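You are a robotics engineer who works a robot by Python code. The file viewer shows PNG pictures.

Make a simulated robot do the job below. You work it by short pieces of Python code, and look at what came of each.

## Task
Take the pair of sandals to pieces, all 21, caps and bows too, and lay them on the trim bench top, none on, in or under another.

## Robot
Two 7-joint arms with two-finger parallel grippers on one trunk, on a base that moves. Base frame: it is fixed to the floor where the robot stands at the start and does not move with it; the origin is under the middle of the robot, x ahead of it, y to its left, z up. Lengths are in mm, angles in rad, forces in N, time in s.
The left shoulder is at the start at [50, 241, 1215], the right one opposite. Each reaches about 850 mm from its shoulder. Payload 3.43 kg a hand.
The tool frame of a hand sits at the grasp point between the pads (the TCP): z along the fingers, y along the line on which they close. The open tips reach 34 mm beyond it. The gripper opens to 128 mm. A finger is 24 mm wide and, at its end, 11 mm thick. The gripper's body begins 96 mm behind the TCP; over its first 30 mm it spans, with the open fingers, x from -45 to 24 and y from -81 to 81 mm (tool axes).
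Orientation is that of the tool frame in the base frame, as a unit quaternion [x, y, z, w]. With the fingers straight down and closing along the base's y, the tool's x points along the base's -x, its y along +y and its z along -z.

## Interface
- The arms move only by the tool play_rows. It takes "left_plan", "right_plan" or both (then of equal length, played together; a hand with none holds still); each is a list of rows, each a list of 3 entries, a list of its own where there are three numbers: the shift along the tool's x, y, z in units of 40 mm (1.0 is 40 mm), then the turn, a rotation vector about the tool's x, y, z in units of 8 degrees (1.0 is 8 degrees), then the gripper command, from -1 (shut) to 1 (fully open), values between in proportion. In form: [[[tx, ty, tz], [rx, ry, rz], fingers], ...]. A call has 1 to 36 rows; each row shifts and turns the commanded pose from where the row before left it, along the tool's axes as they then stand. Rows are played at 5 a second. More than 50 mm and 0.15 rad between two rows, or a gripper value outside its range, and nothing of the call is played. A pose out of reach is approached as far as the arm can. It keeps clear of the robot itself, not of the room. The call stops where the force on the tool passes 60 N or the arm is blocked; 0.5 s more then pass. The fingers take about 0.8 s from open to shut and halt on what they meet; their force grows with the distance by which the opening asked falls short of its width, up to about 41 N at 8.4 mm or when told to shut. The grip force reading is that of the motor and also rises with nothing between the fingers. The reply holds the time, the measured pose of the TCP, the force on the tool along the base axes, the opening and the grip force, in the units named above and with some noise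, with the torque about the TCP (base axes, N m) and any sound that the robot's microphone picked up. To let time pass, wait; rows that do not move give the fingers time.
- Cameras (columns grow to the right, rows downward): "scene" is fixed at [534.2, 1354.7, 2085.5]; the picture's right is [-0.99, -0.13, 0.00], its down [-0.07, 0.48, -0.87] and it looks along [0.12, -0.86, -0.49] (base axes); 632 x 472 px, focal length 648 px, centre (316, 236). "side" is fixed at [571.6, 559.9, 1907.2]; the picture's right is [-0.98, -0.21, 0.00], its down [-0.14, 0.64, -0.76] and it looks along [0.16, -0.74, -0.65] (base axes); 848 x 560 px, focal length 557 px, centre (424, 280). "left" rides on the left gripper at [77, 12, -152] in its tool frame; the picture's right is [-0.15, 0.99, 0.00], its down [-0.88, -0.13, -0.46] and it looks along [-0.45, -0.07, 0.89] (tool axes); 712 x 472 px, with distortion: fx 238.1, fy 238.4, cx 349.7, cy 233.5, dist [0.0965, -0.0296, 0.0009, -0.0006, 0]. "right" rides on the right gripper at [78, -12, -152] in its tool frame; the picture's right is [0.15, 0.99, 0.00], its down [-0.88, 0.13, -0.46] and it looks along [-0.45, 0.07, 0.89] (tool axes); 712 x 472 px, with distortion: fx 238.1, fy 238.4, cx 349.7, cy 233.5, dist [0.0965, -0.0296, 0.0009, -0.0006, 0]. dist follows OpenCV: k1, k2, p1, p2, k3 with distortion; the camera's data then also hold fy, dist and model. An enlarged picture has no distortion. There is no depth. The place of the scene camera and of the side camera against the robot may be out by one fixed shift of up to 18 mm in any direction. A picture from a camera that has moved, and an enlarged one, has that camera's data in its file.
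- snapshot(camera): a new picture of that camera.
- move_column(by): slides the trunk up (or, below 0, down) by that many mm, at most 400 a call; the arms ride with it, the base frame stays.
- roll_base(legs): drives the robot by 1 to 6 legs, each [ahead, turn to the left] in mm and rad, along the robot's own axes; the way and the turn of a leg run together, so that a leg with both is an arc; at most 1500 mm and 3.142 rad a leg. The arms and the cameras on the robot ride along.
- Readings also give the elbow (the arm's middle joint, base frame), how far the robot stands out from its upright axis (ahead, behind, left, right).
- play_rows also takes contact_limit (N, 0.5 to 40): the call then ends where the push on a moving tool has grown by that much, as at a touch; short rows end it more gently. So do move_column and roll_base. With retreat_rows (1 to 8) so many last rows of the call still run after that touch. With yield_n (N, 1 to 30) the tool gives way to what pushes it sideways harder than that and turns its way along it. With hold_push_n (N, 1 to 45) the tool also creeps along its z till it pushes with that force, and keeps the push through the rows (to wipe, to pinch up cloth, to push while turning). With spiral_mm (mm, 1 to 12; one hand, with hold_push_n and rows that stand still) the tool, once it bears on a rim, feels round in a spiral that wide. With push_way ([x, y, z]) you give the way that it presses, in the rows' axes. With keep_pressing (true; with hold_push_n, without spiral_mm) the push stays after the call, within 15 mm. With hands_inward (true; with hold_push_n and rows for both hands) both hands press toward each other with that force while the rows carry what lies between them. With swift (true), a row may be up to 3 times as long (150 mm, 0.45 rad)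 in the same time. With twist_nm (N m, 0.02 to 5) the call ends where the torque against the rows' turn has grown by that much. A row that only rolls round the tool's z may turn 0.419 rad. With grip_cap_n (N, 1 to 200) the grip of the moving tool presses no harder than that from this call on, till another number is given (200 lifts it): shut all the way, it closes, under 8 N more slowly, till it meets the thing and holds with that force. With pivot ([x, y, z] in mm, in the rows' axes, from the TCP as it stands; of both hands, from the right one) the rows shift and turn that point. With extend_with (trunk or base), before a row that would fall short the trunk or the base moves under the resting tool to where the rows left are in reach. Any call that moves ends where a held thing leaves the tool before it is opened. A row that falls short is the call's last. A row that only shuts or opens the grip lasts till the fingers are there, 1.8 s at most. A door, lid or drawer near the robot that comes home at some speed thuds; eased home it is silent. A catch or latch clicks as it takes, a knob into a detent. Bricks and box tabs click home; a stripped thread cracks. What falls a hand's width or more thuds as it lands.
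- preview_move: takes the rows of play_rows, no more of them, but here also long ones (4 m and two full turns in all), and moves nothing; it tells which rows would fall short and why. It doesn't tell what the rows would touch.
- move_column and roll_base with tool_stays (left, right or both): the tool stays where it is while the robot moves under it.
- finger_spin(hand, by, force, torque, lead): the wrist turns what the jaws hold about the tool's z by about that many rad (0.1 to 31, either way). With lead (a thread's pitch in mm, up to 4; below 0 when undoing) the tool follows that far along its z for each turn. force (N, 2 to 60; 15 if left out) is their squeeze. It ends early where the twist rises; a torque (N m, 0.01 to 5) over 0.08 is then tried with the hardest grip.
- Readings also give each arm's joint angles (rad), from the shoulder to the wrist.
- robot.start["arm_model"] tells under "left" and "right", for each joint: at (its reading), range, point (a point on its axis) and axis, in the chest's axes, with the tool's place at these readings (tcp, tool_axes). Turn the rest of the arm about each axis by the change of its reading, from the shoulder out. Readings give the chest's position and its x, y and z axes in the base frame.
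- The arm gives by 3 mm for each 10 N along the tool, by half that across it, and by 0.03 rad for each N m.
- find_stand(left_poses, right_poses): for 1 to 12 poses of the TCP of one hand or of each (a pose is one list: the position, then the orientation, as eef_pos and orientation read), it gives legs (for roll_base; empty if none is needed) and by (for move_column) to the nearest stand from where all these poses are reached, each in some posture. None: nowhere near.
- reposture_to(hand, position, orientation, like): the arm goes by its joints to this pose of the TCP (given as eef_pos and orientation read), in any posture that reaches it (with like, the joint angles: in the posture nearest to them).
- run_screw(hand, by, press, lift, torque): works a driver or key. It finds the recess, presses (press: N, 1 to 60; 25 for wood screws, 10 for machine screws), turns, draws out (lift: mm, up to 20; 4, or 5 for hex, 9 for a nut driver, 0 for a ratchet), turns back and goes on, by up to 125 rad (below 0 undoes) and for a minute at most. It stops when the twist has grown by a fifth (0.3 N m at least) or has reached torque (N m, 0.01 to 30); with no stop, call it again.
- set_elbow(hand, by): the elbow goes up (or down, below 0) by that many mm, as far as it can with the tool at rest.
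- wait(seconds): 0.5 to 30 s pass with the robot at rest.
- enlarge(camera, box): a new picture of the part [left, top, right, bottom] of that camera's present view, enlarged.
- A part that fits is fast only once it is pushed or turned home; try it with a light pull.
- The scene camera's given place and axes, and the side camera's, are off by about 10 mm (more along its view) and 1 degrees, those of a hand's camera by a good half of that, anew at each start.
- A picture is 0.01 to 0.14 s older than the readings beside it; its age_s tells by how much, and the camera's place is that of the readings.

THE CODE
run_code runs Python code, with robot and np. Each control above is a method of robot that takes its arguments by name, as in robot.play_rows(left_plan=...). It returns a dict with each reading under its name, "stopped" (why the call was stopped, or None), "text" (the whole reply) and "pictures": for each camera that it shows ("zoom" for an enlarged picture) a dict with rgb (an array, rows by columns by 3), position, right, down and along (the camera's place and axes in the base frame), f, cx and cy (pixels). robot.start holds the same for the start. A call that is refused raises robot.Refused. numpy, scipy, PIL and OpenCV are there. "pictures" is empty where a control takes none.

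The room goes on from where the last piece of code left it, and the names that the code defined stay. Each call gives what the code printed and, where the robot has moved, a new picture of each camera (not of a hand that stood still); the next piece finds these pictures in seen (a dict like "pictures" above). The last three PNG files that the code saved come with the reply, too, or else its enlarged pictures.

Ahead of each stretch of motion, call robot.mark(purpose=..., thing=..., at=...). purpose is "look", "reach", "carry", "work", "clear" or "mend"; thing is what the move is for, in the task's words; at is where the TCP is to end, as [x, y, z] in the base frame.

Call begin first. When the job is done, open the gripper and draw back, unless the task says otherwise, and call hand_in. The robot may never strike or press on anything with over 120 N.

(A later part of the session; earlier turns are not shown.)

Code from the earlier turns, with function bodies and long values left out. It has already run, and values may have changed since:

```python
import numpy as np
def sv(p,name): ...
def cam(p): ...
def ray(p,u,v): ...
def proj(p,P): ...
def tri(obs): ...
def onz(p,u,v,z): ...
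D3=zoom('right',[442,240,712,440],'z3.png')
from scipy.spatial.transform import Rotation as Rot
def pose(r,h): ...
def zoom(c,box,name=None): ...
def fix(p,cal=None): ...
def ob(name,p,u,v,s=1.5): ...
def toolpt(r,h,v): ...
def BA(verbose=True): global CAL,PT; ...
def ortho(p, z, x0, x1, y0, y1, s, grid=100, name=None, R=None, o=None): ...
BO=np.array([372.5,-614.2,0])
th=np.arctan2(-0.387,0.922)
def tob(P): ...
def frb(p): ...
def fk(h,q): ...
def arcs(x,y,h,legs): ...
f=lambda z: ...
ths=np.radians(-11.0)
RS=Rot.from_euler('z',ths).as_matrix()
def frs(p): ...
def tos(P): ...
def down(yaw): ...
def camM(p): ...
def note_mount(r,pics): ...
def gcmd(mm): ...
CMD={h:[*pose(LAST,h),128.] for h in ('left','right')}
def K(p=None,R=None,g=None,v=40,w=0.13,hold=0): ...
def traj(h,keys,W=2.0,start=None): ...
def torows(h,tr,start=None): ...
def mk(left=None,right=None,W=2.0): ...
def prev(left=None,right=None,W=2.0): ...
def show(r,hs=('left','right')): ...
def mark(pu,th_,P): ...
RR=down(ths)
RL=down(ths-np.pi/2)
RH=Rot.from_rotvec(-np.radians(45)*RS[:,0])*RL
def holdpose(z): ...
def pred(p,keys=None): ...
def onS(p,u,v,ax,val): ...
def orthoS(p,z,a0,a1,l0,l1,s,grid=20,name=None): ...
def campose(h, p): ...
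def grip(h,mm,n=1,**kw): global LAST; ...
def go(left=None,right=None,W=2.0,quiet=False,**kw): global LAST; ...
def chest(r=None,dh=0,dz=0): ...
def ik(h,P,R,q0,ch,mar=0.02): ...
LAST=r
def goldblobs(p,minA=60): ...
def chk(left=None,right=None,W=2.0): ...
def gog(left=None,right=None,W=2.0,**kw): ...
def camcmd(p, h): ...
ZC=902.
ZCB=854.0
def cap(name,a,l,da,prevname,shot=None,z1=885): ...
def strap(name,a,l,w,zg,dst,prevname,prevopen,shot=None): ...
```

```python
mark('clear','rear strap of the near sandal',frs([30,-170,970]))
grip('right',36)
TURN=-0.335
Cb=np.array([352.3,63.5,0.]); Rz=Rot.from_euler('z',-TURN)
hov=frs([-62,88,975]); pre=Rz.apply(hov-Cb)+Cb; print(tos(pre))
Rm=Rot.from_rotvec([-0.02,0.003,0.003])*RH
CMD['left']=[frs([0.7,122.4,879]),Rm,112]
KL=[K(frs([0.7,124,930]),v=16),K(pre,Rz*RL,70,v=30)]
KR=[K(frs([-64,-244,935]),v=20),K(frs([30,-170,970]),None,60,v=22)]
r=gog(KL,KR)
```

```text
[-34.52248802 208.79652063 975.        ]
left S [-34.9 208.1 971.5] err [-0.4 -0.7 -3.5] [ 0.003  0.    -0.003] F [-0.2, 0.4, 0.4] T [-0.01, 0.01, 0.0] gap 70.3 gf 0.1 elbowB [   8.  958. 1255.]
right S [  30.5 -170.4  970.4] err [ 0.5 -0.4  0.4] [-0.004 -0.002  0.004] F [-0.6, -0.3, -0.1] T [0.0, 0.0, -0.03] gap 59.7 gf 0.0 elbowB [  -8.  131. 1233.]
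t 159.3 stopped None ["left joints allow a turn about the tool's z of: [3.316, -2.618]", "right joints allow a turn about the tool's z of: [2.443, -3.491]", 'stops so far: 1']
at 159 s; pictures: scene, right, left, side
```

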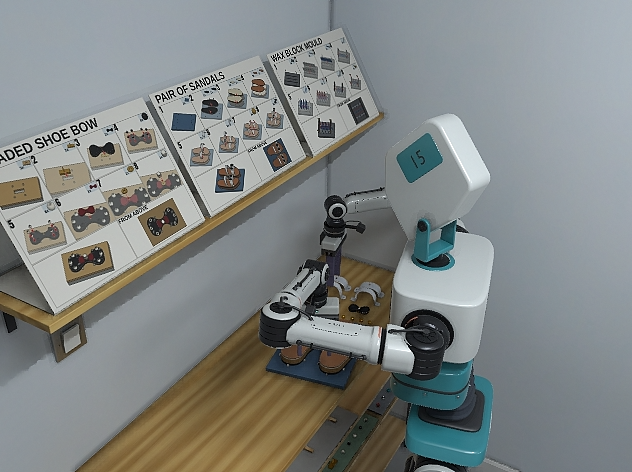

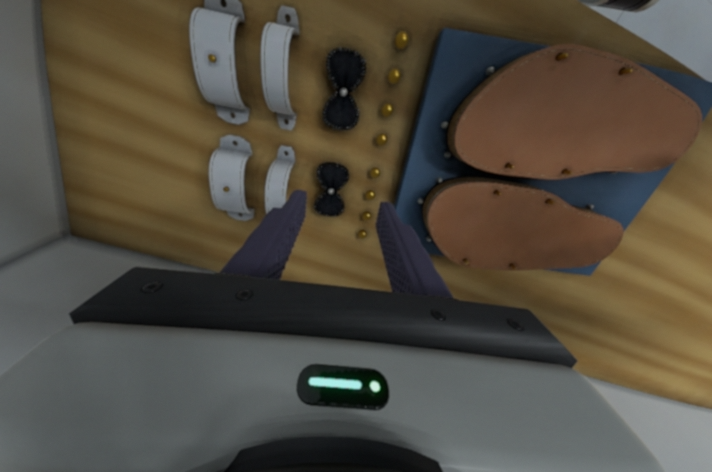

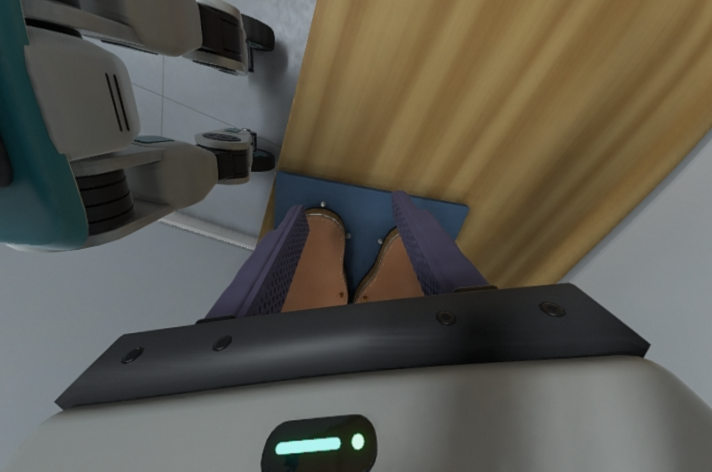

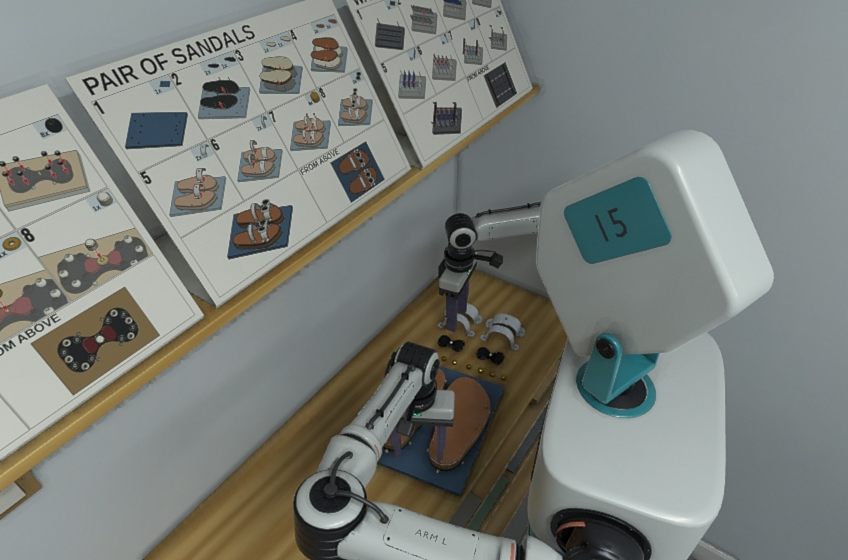

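```python
M1=zoom('right',[400,30,712,285])
orthoS(camcmd(M1,'right'),863,-130,130,-90,190,3.6,20,'z1.png');
q=np.array(LAST['right_joint angles'])
for dh in np.linspace(0,TURN,5):
    q,e,Pj=ik('right',CMD['right'][0],RR,q,chest(dh=dh)); print(round(dh,2),round(e),tob(Pj[3]).round(0),q.round(2))
M2=zoom('side',[420,365,520,480],'z2.png')
```

```text
0.0 0 [ -10.  132. 1232.] [ 1.59  1.3  -1.68  1.79  1.56 -1.48  0.52]
-0.08 0 [ -13.  135. 1233.] [ 1.59  1.15 -1.67  1.71  1.56 -1.48  0.5 ]
-0.17 0 [ -17.  141. 1233.] [ 1.58  1.   -1.67  1.63  1.57 -1.48  0.48]
-0.25 0 [ -23.  149. 1232.] [ 1.58  0.86 -1.66  1.53  1.58 -1.48  0.45]
-0.34 0 [ -30.  160. 1231.] [ 1.57  0.71 -1.66  1.43  1.58 -1.49  0.4 ]
at 159 s; pictures: z1.png, z2.png
```

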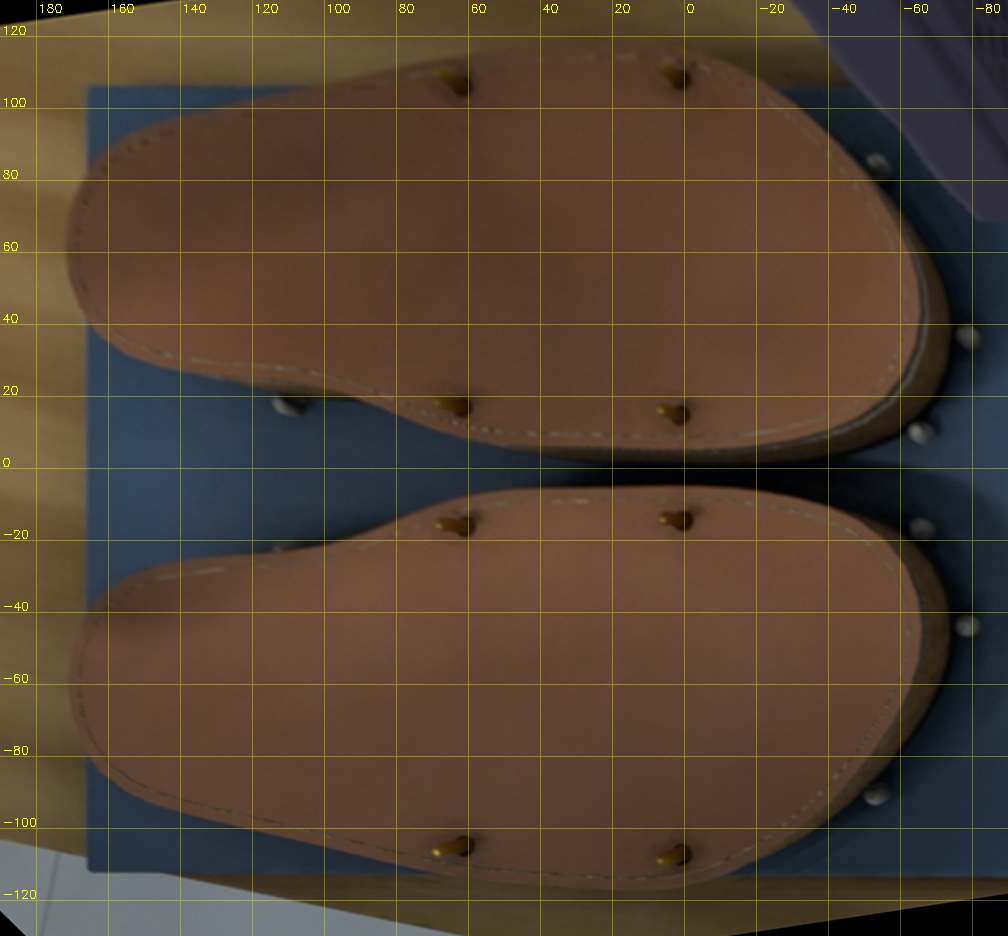

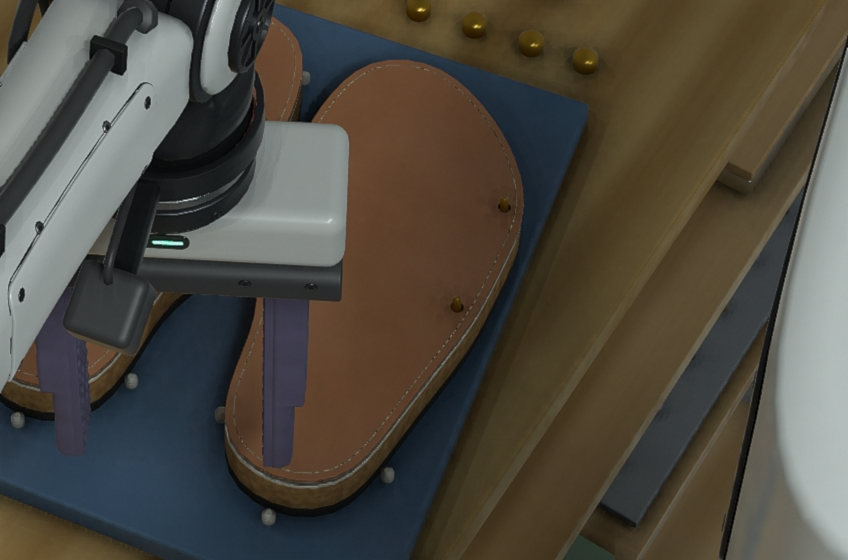

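```python
mark('reach','footbed of the near sandal',hov)
r=robot.roll_base(legs=[[0,TURN]],tool_stays='right'); LAST=r; print(r['text']); print(tos(r['left_eef_pos']),tos(r['right_eef_pos']),tob(r['right_elbow']))
```

```text
time_s: 163.0
left_eef_pos: [663.1, -140.6, 970.5]
left_orientation: [0.773, 0.635, 0.002, -0.003]
left_contact_force: [-0.6, 0.2, -0.1]
left_torque: [0.01, 0.02, -0.01]
left_finger_gap: 70.3
left_grasp_force: 0.0
left_joint angles: [1.662, 0.147, -1.728, 1.756, 1.637, -1.419, 0.333]
left_elbow: [797.7, 123.9, 1248.9]
right_eef_pos: [704.2, -411.3, 969.3]
right_orientation: [0.094, 0.996, -0.001, 0.0]
right_contact_force: [0.3, 0.6, 0.0]
right_torque: [-0.02, 0.01, 0.0]
right_finger_gap: 59.7
right_grasp_force: 0.1
right_joint angles: [1.607, 0.707, -1.695, 1.429, 1.611, -1.478, 0.405]
right_elbow: [407.2, -454.1, 1230.2]
trunk travel left (down, up): [-398.0, 3.0]
robot x, y, heading: [355.7, 60.6, -0.503]
stands out: [585.0, 280.0, 318.0, 493.0]
chest position: [353.6, 60.9, 1225.8]
chest axes: [[0.8765, -0.4815, -0.0001], [0.4815, 0.8765, 0.0001], [0.0001, -0.0002, 1.0]]
stops so far: 1
[-61.43546761  88.60549261 970.5       ] [  30.56140468 -169.27873624  969.3       ] [ -29.96750269  161.05293783 1230.2       ]
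at 163 s; pictures: scene, left, side
```

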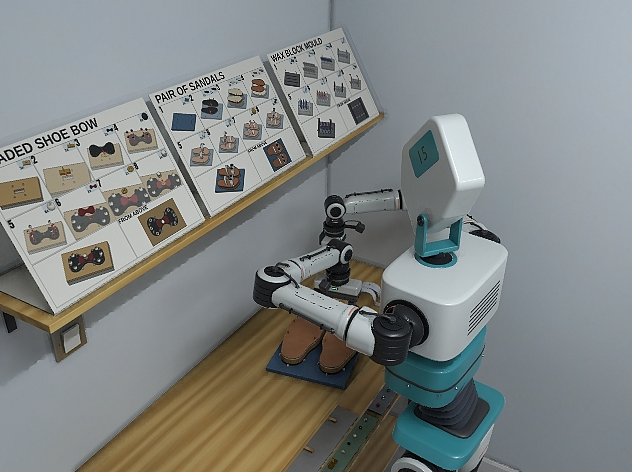

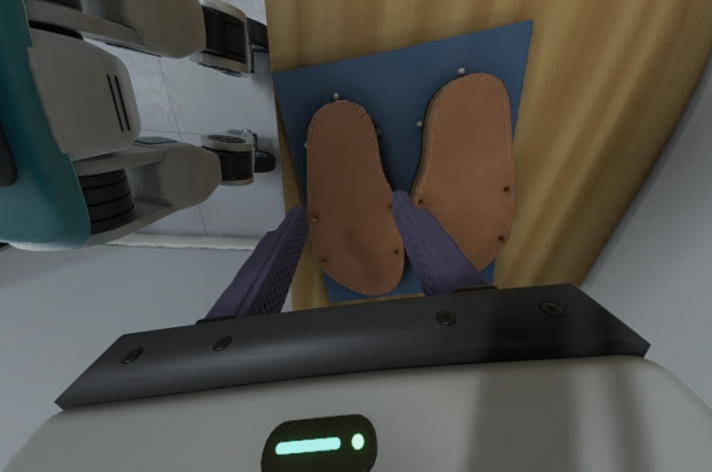

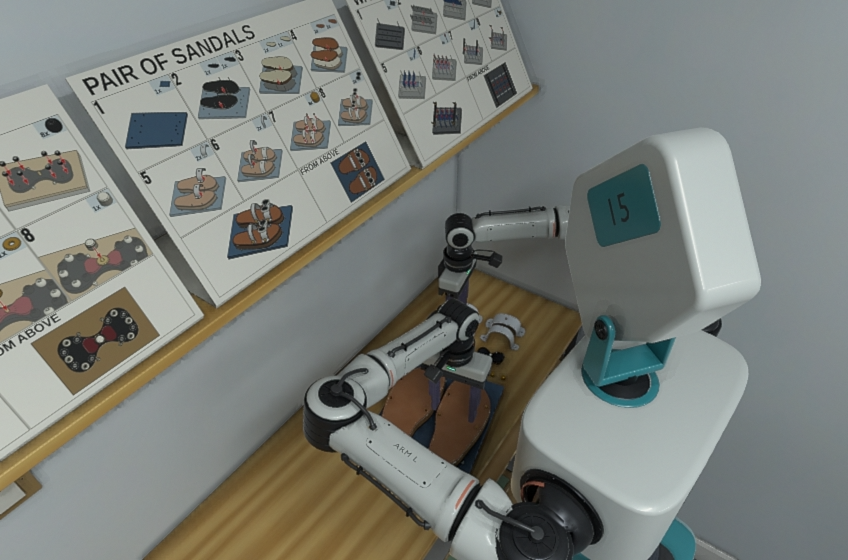

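```python
CMD['left']=[*pose(LAST,'left'),70]; CMD['right']=[*pose(LAST,'right'),60]
note_mount(LAST,{'left':seen['left']})
N1=zoom('left',[255,15,545,305])
orthoS(camcmd(N1,'left'),863,-130,130,-90,190,3.6,20,'z1.png');
inn=[(-65,42),(-60,25),(-50,15),(-40,10),(-20,6),(0,5),(20,5.3),(40,5.7),(50,6.5),(60,8),(70,11),(80,15.5),(90,19.5),(100,22),(120,24),(140,26),(150,28.5),(160,34),(167,44),(171,60)]
out=[(-65,45),(-60,65),(-50,85),(-40,97),(-20,111),(0,116.5),(20,117),(40,116),(60,113.5),(80,110),(100,105.5),(120,101),(140,96),(150,93),(160,87),(167,77)]
OUT=np.array([(a,l) for l,a in inn+out[::-1]],float)
def dens(P):
    return np.concatenate([np.linspace(P[i],P[(i+1)%len(P)],6,endpoint=False) for i in range(len(P))])
def rot2(t): return np.array([[np.cos(t),-np.sin(t)],[np.sin(t),np.cos(t)]])
GR={-1:(np.array([-63.7,83.]),np.radians(5),110),1:(np.array([61.,28.]),0.,120)}
def placed(side,u,v):
    c=np.array([side*61.,0]); poly=dens(OUT*[side,1])-c+[u,v]
    g,t,op=GR[side]; gp=g-c+[u,v]
    fing=np.concatenate([dens(np.array([[s*op/2,-12.5],[s*(op/2+11),-12.5],[s*(op/2+11),12.5],[s*op/2,12.5]]))@rot2(t).T+gp for s in(-1,1)])
    return poly,gp,fing
LAY=[('near footbed',-1,312,800),('near midsole',-1,72,765),('near outsole',-1,192,915),('far footbed',1,312,1060),('far midsole',1,72,1040),('far outsole',1,192,1185)]
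from scipy.spatial.distance import cdist
board=dens(np.array([tob(PT[k])[:2] for k in('brd_nr','brd_nl','brd_fl','brd_fr')]))
C,A=chest(); sh=tob(C+A@[50,241,0]); print('shoulder',sh.round(0))
PL=[placed(*l[1:]) for l in LAY]
for i,(l,(poly,gp,fing)) in enumerate(zip(LAY,PL)):
    oth=np.concatenate([board]+[p[0] for j,p in enumerate(PL) if j!=i]); ear=np.concatenate([board]+[p[0] for p in PL[:i]])
    print(l,'gap',cdist(poly,oth).min().round(0),'finger',cdist(fing,ear).min().round(0),'reach',np.linalg.norm(gp-sh[:2]).round(0),'u',poly[:,0].min().round(0),poly[:,0].max().round(0),'vmax',poly[:,1].max().round(0))
print(tob(onz(fix(D3),572,393,818)))
```

```text
shoulder [-204.  850. 1226.]
('near footbed', -1, 312, 800) gap 19.0 finger 168.0 reach 514.0 u 256.0 368.0 vmax 971.0
('near midsole', -1, 72, 765) gap 31.0 finger 121.0 reach 273.0 u 16.0 128.0 vmax 936.0
('near outsole', -1, 192, 915) gap 19.0 finger 43.0 reach 420.0 u 136.0 248.0 vmax 1086.0
('far footbed', 1, 312, 1060) gap 27.0 finger 20.0 reach 568.0 u 256.0 368.0 vmax 1231.0
('far midsole', 1, 72, 1040) gap 25.0 finger 14.0 reach 352.0 u 16.0 128.0 vmax 1211.0
('far outsole', 1, 192, 1185) gap 25.0 finger 14.0 reach 537.0 u 136.0 248.0 vmax 1356.0
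[   1.5946816  1375.14457888  818.        ]
at 163 s; pictures: z1.png
```

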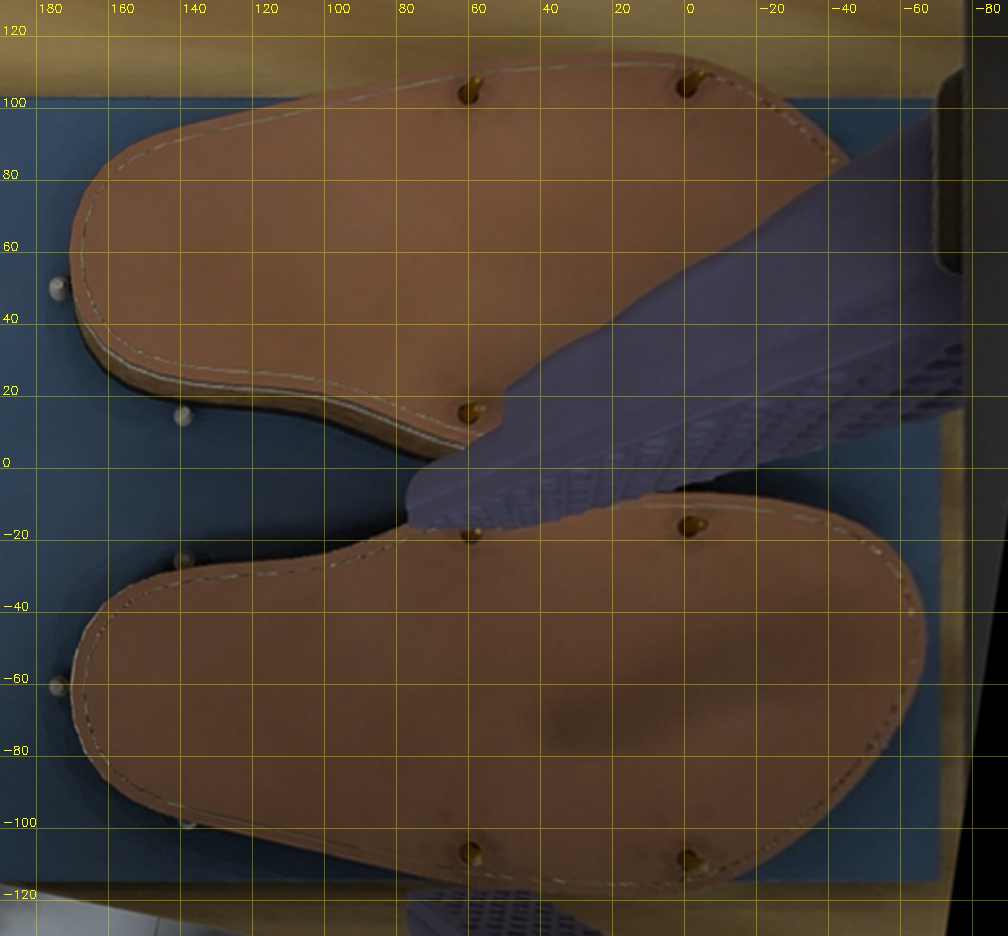

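```python
LAY=[('near footbed',-1,316,750),('near midsole',-1,76,753),('near outsole',-1,196,888),('far footbed',1,316,1010),('far midsole',1,76,1013),('far outsole',1,196,1146)]
PL=[placed(*l[1:]) for l in LAY]
for i,(l,(poly,gp,fing)) in enumerate(zip(LAY,PL)):
    oth=np.concatenate([board]+[p[0] for j,p in enumerate(PL) if j!=i]); ear=np.concatenate([board]+[p[0] for p in PL[:i]])
    print(l,'gap',cdist(poly,oth).min().round(0),'finger',cdist(fing,ear).min().round(0),'reach',np.linalg.norm(gp-sh[:2]).round(0),'vmax',poly[:,1].max().round(0))
RN=down(ths-np.pi/2+np.radians(5)); gN=[-65.0,82.5]
mark('reach','footbed of the near sandal',frs([*gN,897]))
r=gog([K(frs([*gN,915]),RN,56,v=22),K(frs([*gN,902.5]),v=8)])
r=go([K(frs([*gN,892]),v=1.2)],W=0.5,contact_limit=3); print(tos(CMD['left'][0]))
r=robot.wait(seconds=0.5); LAST=r; print(tos(r['left_eef_pos']),r['left_mean force'],r['left_torque'],(pose(r,'left')[1]*RN.inv()).as_rotvec()@RS)
O1=zoom('right',[490,60,690,200],'z1.png')
O2=zoom('left',[255,130,475,270],'z2.png')
```

```text
('near footbed', -1, 316, 750) gap 23.0 finger 118.0 reach 517.0 vmax 921.0
('near midsole', -1, 76, 753) gap 23.0 finger 125.0 reach 277.0 vmax 924.0
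('near outsole', -1, 196, 888) gap 22.0 finger 47.0 reach 415.0 vmax 1059.0
('far footbed', 1, 316, 1010) gap 22.0 finger 14.0 reach 553.0 vmax 1181.0
('far midsole', 1, 76, 1013) gap 22.0 finger 14.0 reach 339.0 vmax 1184.0
('far outsole', 1, 196, 1146) gap 22.0 finger 16.0 reach 515.0 vmax 1317.0
left S [-64.8  83.5 904.6] err [0.2 1.  2.1] [ 0.003 -0.    -0.   ] F [0.6, -0.2, 0.5] T [0.04, 0.0, 0.02] gap 56.3 gf 0.0 elbowB [ 106.  835. 1213.]
t 165.1 stopped None ["left joints allow a turn about the tool's z of: [3.316, -2.618]", 'stops so far: 1']
left S [-64.9  82.5 898.9] err [0.1 0.  0. ] [ 0.003 -0.    -0.   ] F [-1.5, 0.3, -0.1] T [0.02, 0.01, 0.01] gap 56.3 gf 0.0 elbowB [ 107.  831. 1205.]
t 167.3 stopped stopped in row 8 (left hand): the force on the tool changed by as much as was asked; the commanded pose now lies on the row's line, as far along as the tool got ["left joints allow a turn about the tool's z of: [3.316, -2.618]", 'stops so far: 1', "stopped in row 8 (left hand): the force on the tool changed by as much as was asked; the commanded pose now lies on the row's line, as far along as the tool got"]
[-65.   82.5 898.9]
[-64.84150226  82.54422806 898.8       ] [-0.34, 0.01, -0.01] [0.02, 0.04, 0.0] [ 2.80144553e-03  3.93717494e-04 -3.04619713e-07]
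at 168 s; pictures: scene, left, side, z1.png, z2.png
```

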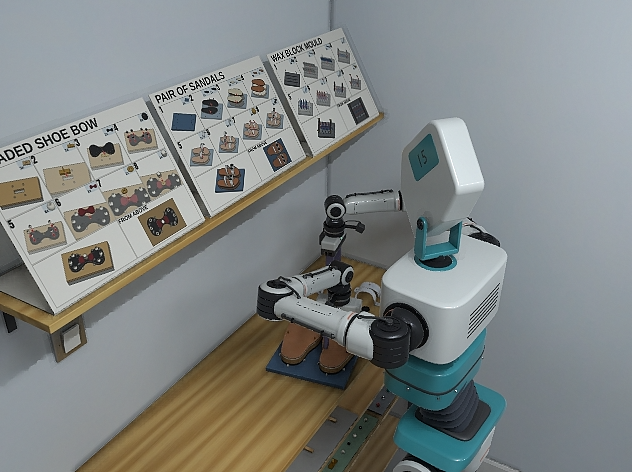

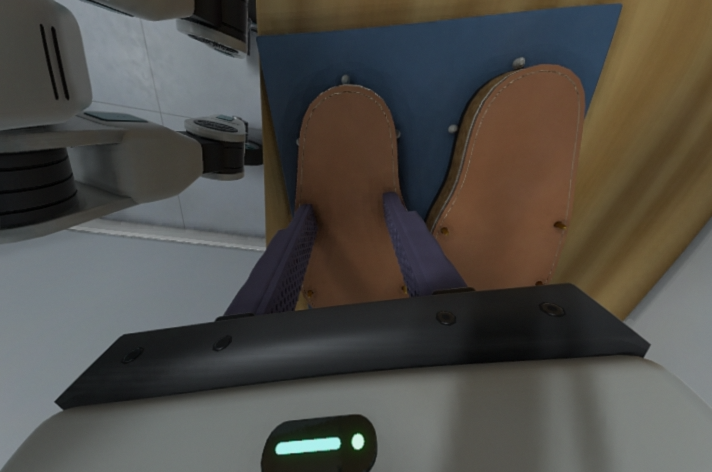

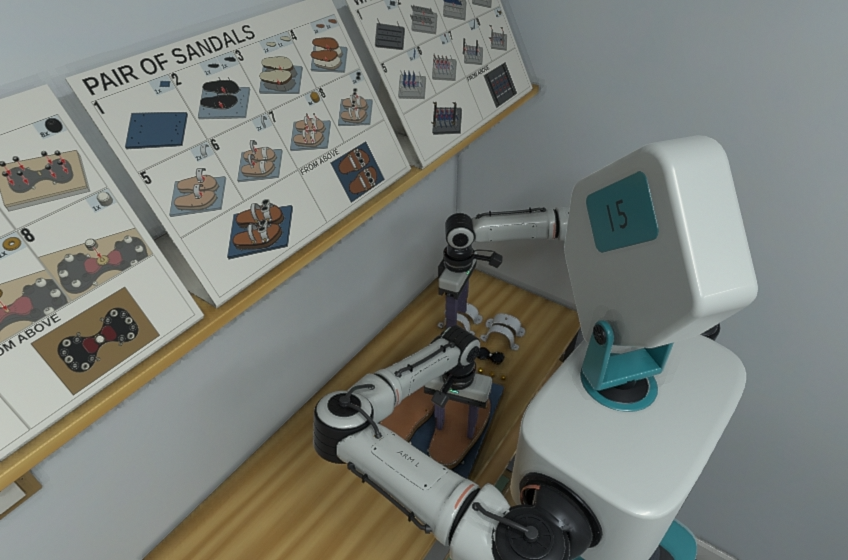

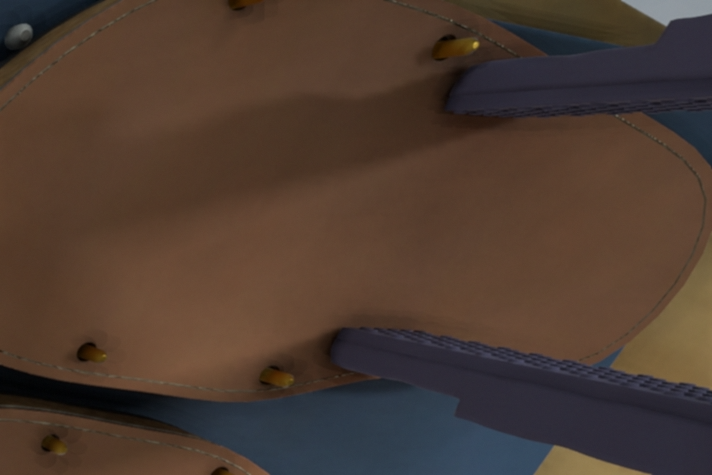

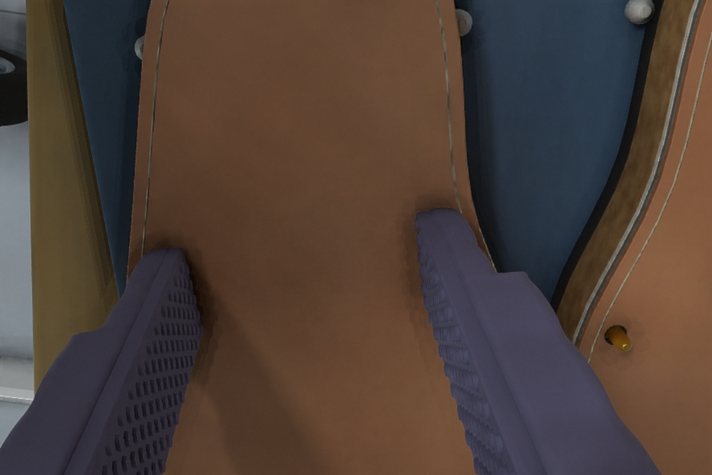

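```python
r=go([K(frs([*gN,896.2]),v=2),K(hold=2)],W=0.5); print(r.get('left_mean force'))
r=robot.wait(seconds=0.5); LAST=r; print(tos(r['left_eef_pos']),r['left_mean force'],r['left_torque'],(pose(r,'left')[1]*RN.inv()).as_rotvec()@RS)
```

```text
left S [-64.8  82.4 898.8] err [ 0.2 -0.1  2.6] [ 0.001 -0.001 -0.   ] F [-0.2, 1.9, 7.8] T [-0.01, 0.01, 0.0] gap 56.3 gf 0.1 elbowB [ 107.  831. 1205.]
t 168.7 stopped None ["left joints allow a turn about the tool's z of: [3.316, -2.618]", 'stops so far: 1']
[0.46, 1.45, 6.27]
[-64.82242136  82.44606534 898.8       ] [0.12, 1.56, 6.94] [0.02, 0.04, 0.03] [ 1.59758205e-03 -1.20386442e-03 -3.04619815e-07]
at 169 s; pictures: scene, side
```

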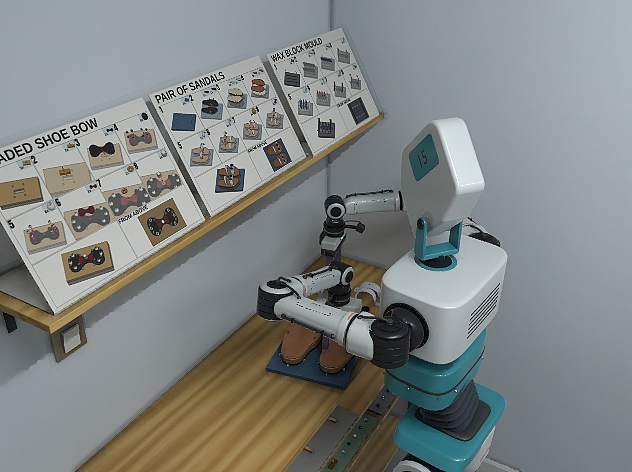

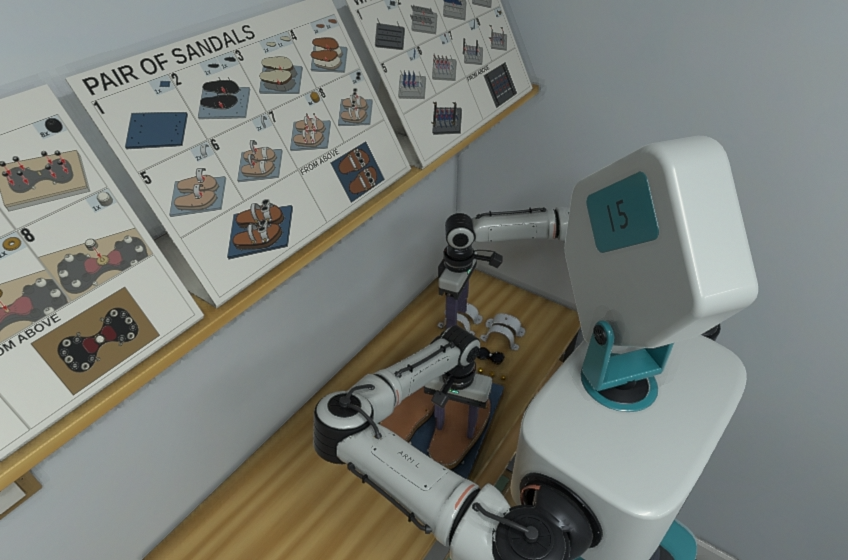

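```python
ZT=898.8
r=go([K(frs([*gN,901.8]),v=5),K(g=111,hold=2.5),K(hold=1.5),K(frs([*gN,ZT-3.1]),v=3)],W=1)
def trim(z,tol=0.35):
    P,R=pose(LAST,'left'); e=z-P[2]; print('z',P[2],'want',z,'F',LAST['left_contact_force'])
    if abs(e)>tol and abs(LAST['left_contact_force'][2])<2.5:
        r=go([K(CMD['left'][0]+[0,0,e],hold=1.5)],W=0.5,quiet=True); print(' trimmed to',r['left_eef_pos'][2])
O1=zoom('right',[490,40,690,200],'z1.png')
O2=zoom('left',[225,130,495,290],'z2.png')
```

```text
left S [-63.5  82.1 895.8] err [ 1.5 -0.4  0.1] [ 0.003 -0.    -0.   ] F [0.2, 0.4, 0.4] T [0.01, -0.02, -0.01] gap 111.3 gf 0.0 elbowB [ 104.  834. 1201.]
t 171.5 stopped None ["left joints allow a turn about the tool's z of: [3.316, -2.618]", 'stops so far: 1']
at 172 s; pictures: scene, left, side, z1.png, z2.png
```

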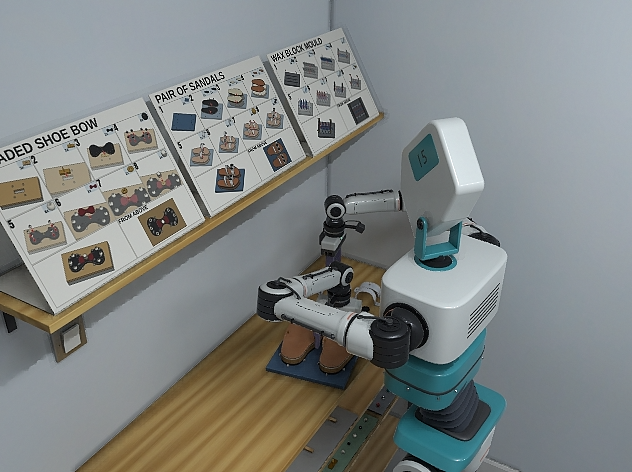

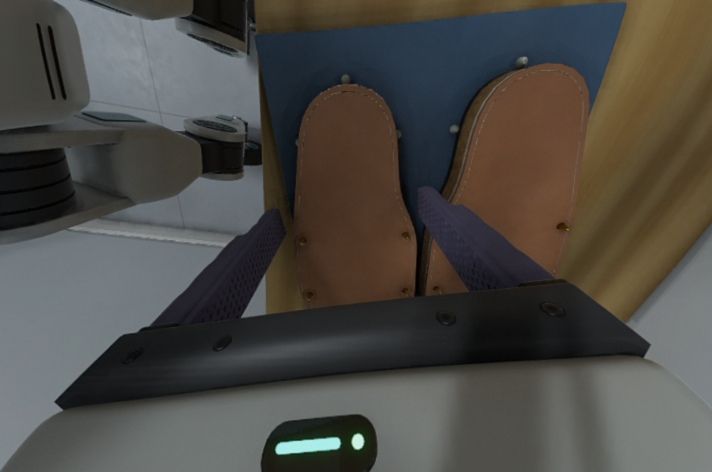

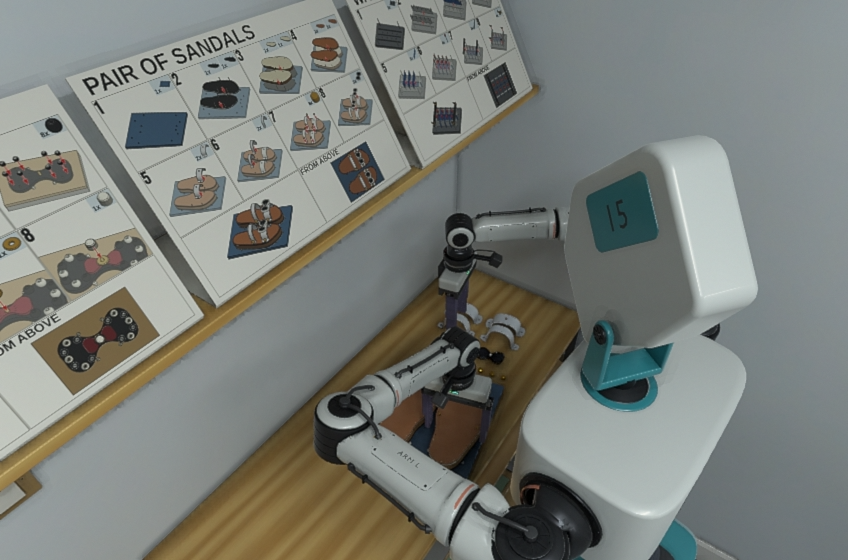

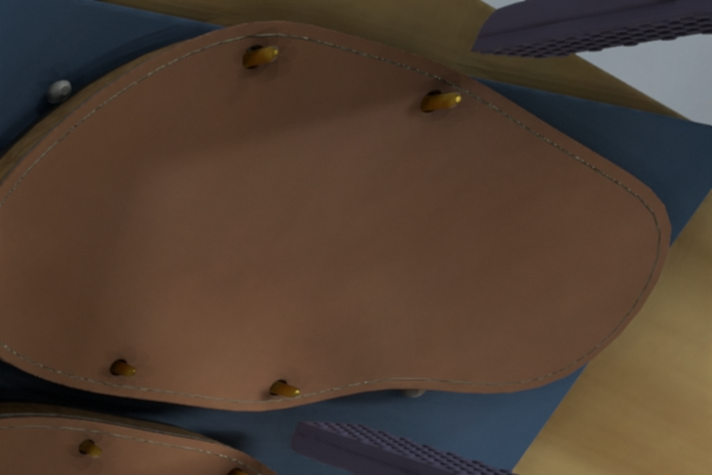

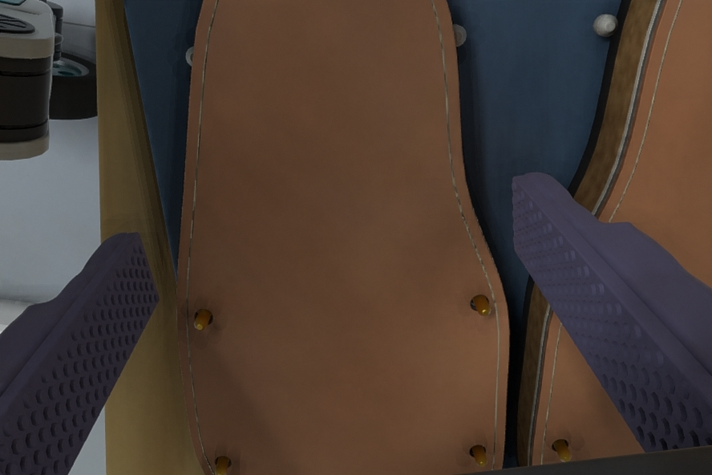

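```python
mark('work','footbed of the near sandal',frs([*gN,912]))
r=grip('left',0,grip_cap_n=26); show(r,['left'])
r=go([K(CMD['left'][0]+[0,0,6],v=3)],W=1,contact_limit=8)
O1=zoom('right',[420,40,700,220],'z1.png')
O2=zoom('side',[410,400,510,485],'z2.png')
O3=zoom('scene',[280,325,385,395],'z3.png')
```

```text
left S [-63.6  82.1 895.6] err [ 1.4 -0.4 -0.1] [ 0.003 -0.    -0.   ] F [-0.2, 0.0, 0.3] T [0.0, 0.01, 0.01] gap 98.2 gf 22.8 elbowB [ 104.  834. 1201.]
t 172.7 stopped None ["left joints allow a turn about the tool's z of: [3.316, -2.618]", 'stops so far: 1']
left S [-65.5  82.8 900.6] err [-0.5  0.3 -1.1] [ 0.003 -0.    -0.003] F [-0.5, 1.2, -0.2] T [0.07, -0.02, 0.02] gap 98.2 gf 22.6 elbowB [ 107.  834. 1205.]
t 173.8 stopped None ["left joints allow a turn about the tool's z of: [3.316, -2.618]", 'stops so far: 1']
at 174 s; pictures: scene, left, side, z1.png, z2.png, z3.png
```

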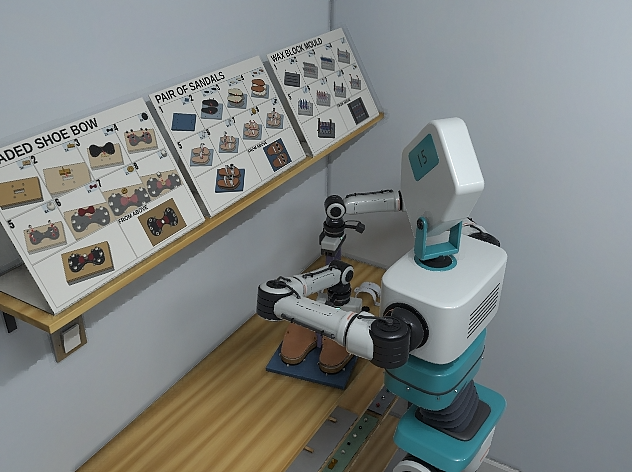

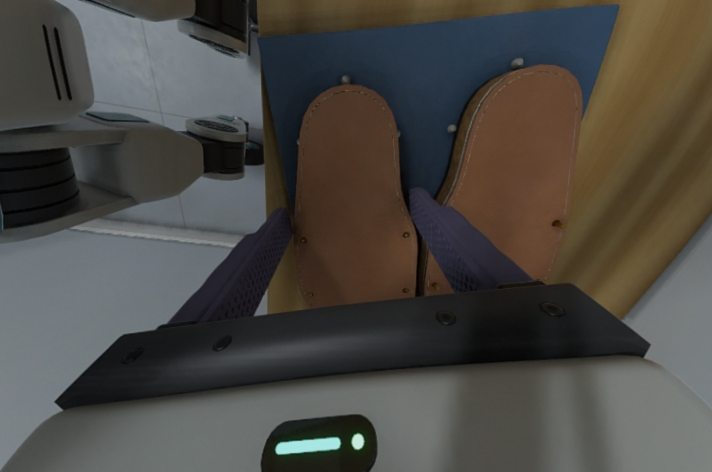

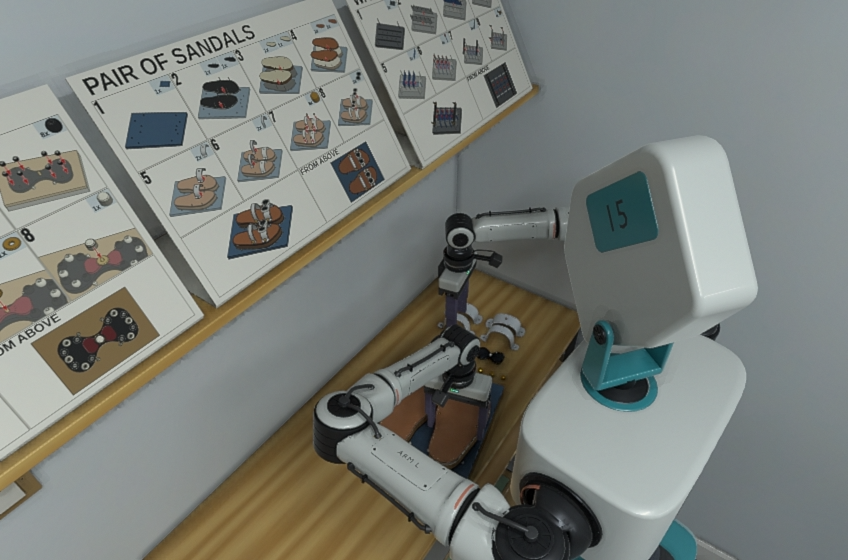

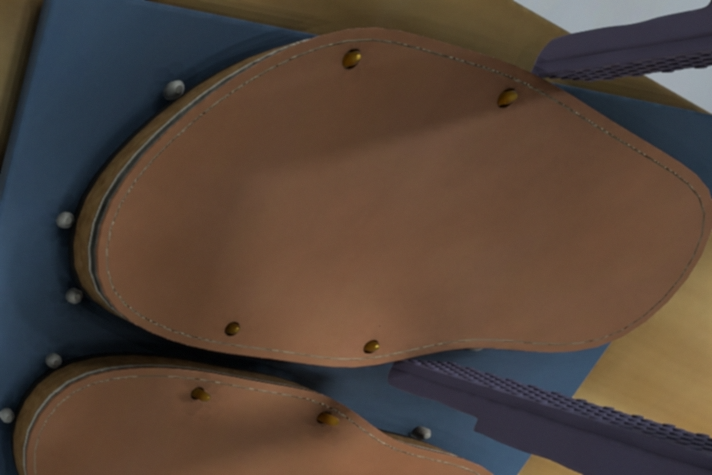

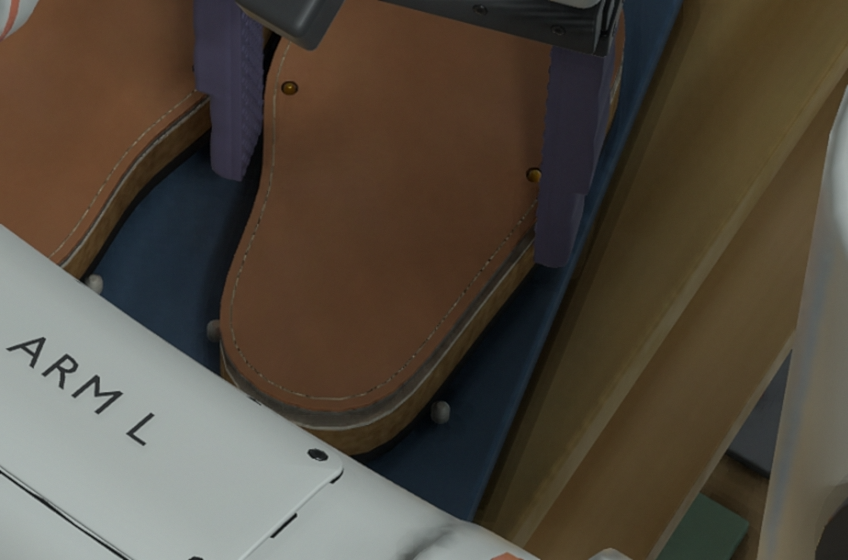

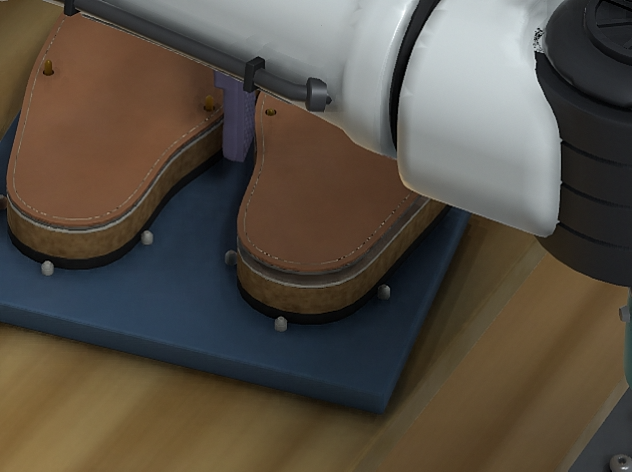

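```python
r=go([K(CMD['left'][0]+[0,0,10],v=6),K(CMD['left'][0]+[0,0,27],v=12)],W=1.5)
O3=zoom('scene',[280,320,385,390],'z3.png')
O1=zoom('right',[420,40,712,220],'z1.png')
```

```text
left S [-65.   81.8 928.8] err [-0.  -0.7  0.1] [ 0.003 -0.    -0.   ] F [-0.5, -0.2, -0.7] T [0.02, 0.02, 0.0] gap 98.2 gf 23.2 elbowB [ 107.  835. 1219.]
t 175.1 stopped None ["left joints allow a turn about the tool's z of: [3.316, -2.443]", 'stops so far: 1']
at 175 s; pictures: scene, left, side, z3.png, z1.png
```

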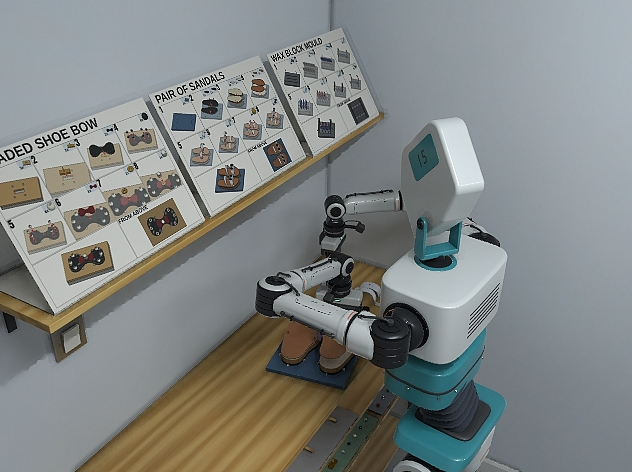

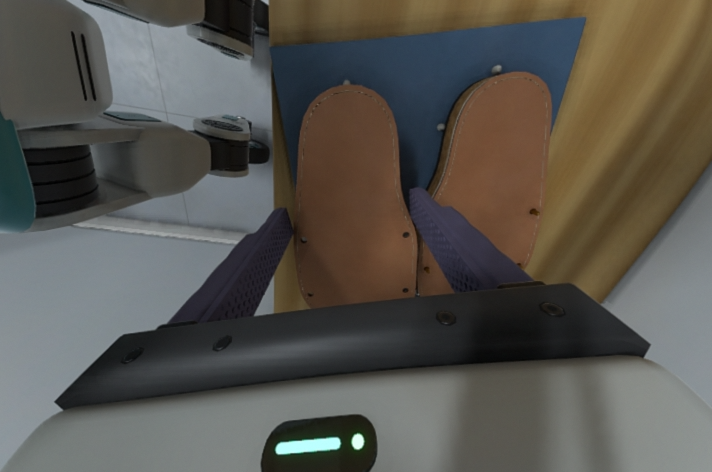

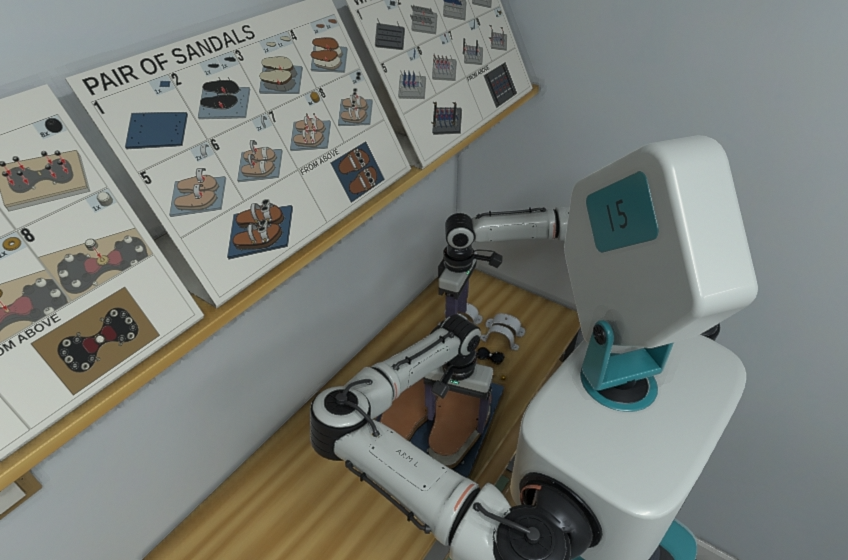

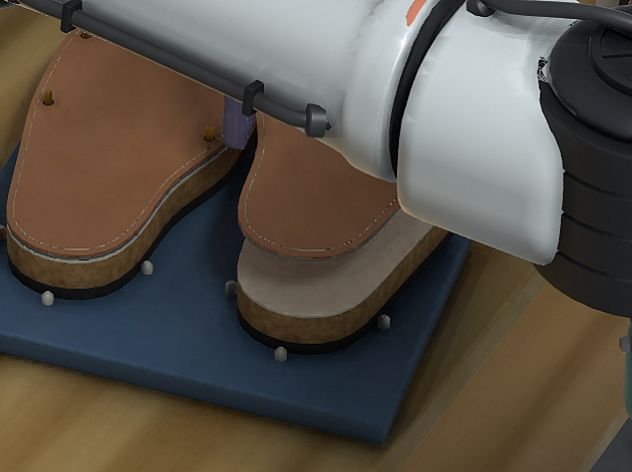

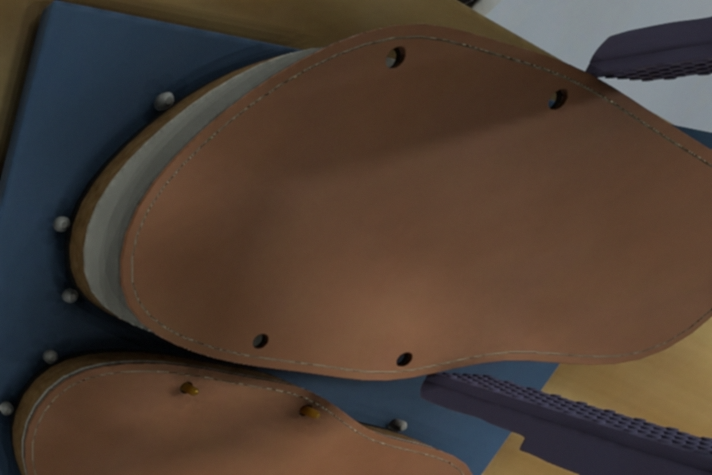

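```python
def spot(i,off,yaw):
    _,side,u,v=LAY[i]
    return (lambda z:frb([u+off[0],v+off[1],z])),down(th-np.pi/2+yaw)
Pd,Rd=spot(0,(-2.3,83),np.radians(5))
mark('carry','footbed of the near sandal',Pd(855))
r=gog([K(Pd(929)+frb([-25,-30,0])-BO,Rd,v=34),K(Pd(900),v=24),K(Pd(866),v=16),K(Pd(859.5),v=6)],W=2.5)
assert not r['stopped'] and r['left_finger_gap']>95
r=go([K(Pd(852),v=1.5)],W=0.5,contact_limit=3); print(r['left_eef_pos'])
```

```text
left S [221.1 318.9 858.2] err [ 0.4 -0.8 -1.3] [0.002 0.001 0.004] F [0.6, 0.0, -0.5] T [0.03, -0.03, 0.01] gap 98.2 gf 22.5 elbowB [  72.  986. 1184.]
t 179.0 stopped None ["left joints allow a turn about the tool's z of: [2.094, -3.84]", 'stops so far: 1']
left S [221.1 318.5 854.8] err [ 0.4 -1.2  0. ] [-0.    -0.     0.004] F [-0.6, -0.3, 0.9] T [-0.03, -0.05, 0.0] gap 98.2 gf 22.7 elbowB [  71.  984. 1179.]
t 180.6 stopped stopped in row 5 (left hand): the force on the tool changed by as much as was asked; the commanded pose now lies on the row's line, as far along as the tool got ["left joints allow a turn about the tool's z of: [2.094, -3.84]", 'stops so far: 1', "stopped in row 5 (left hand): the force on the tool changed by as much as was asked; the commanded pose now lies on the row's line, as far along as the tool got"]
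[984.3, 31.2, 854.8]
at 181 s; pictures: scene, left, side
```

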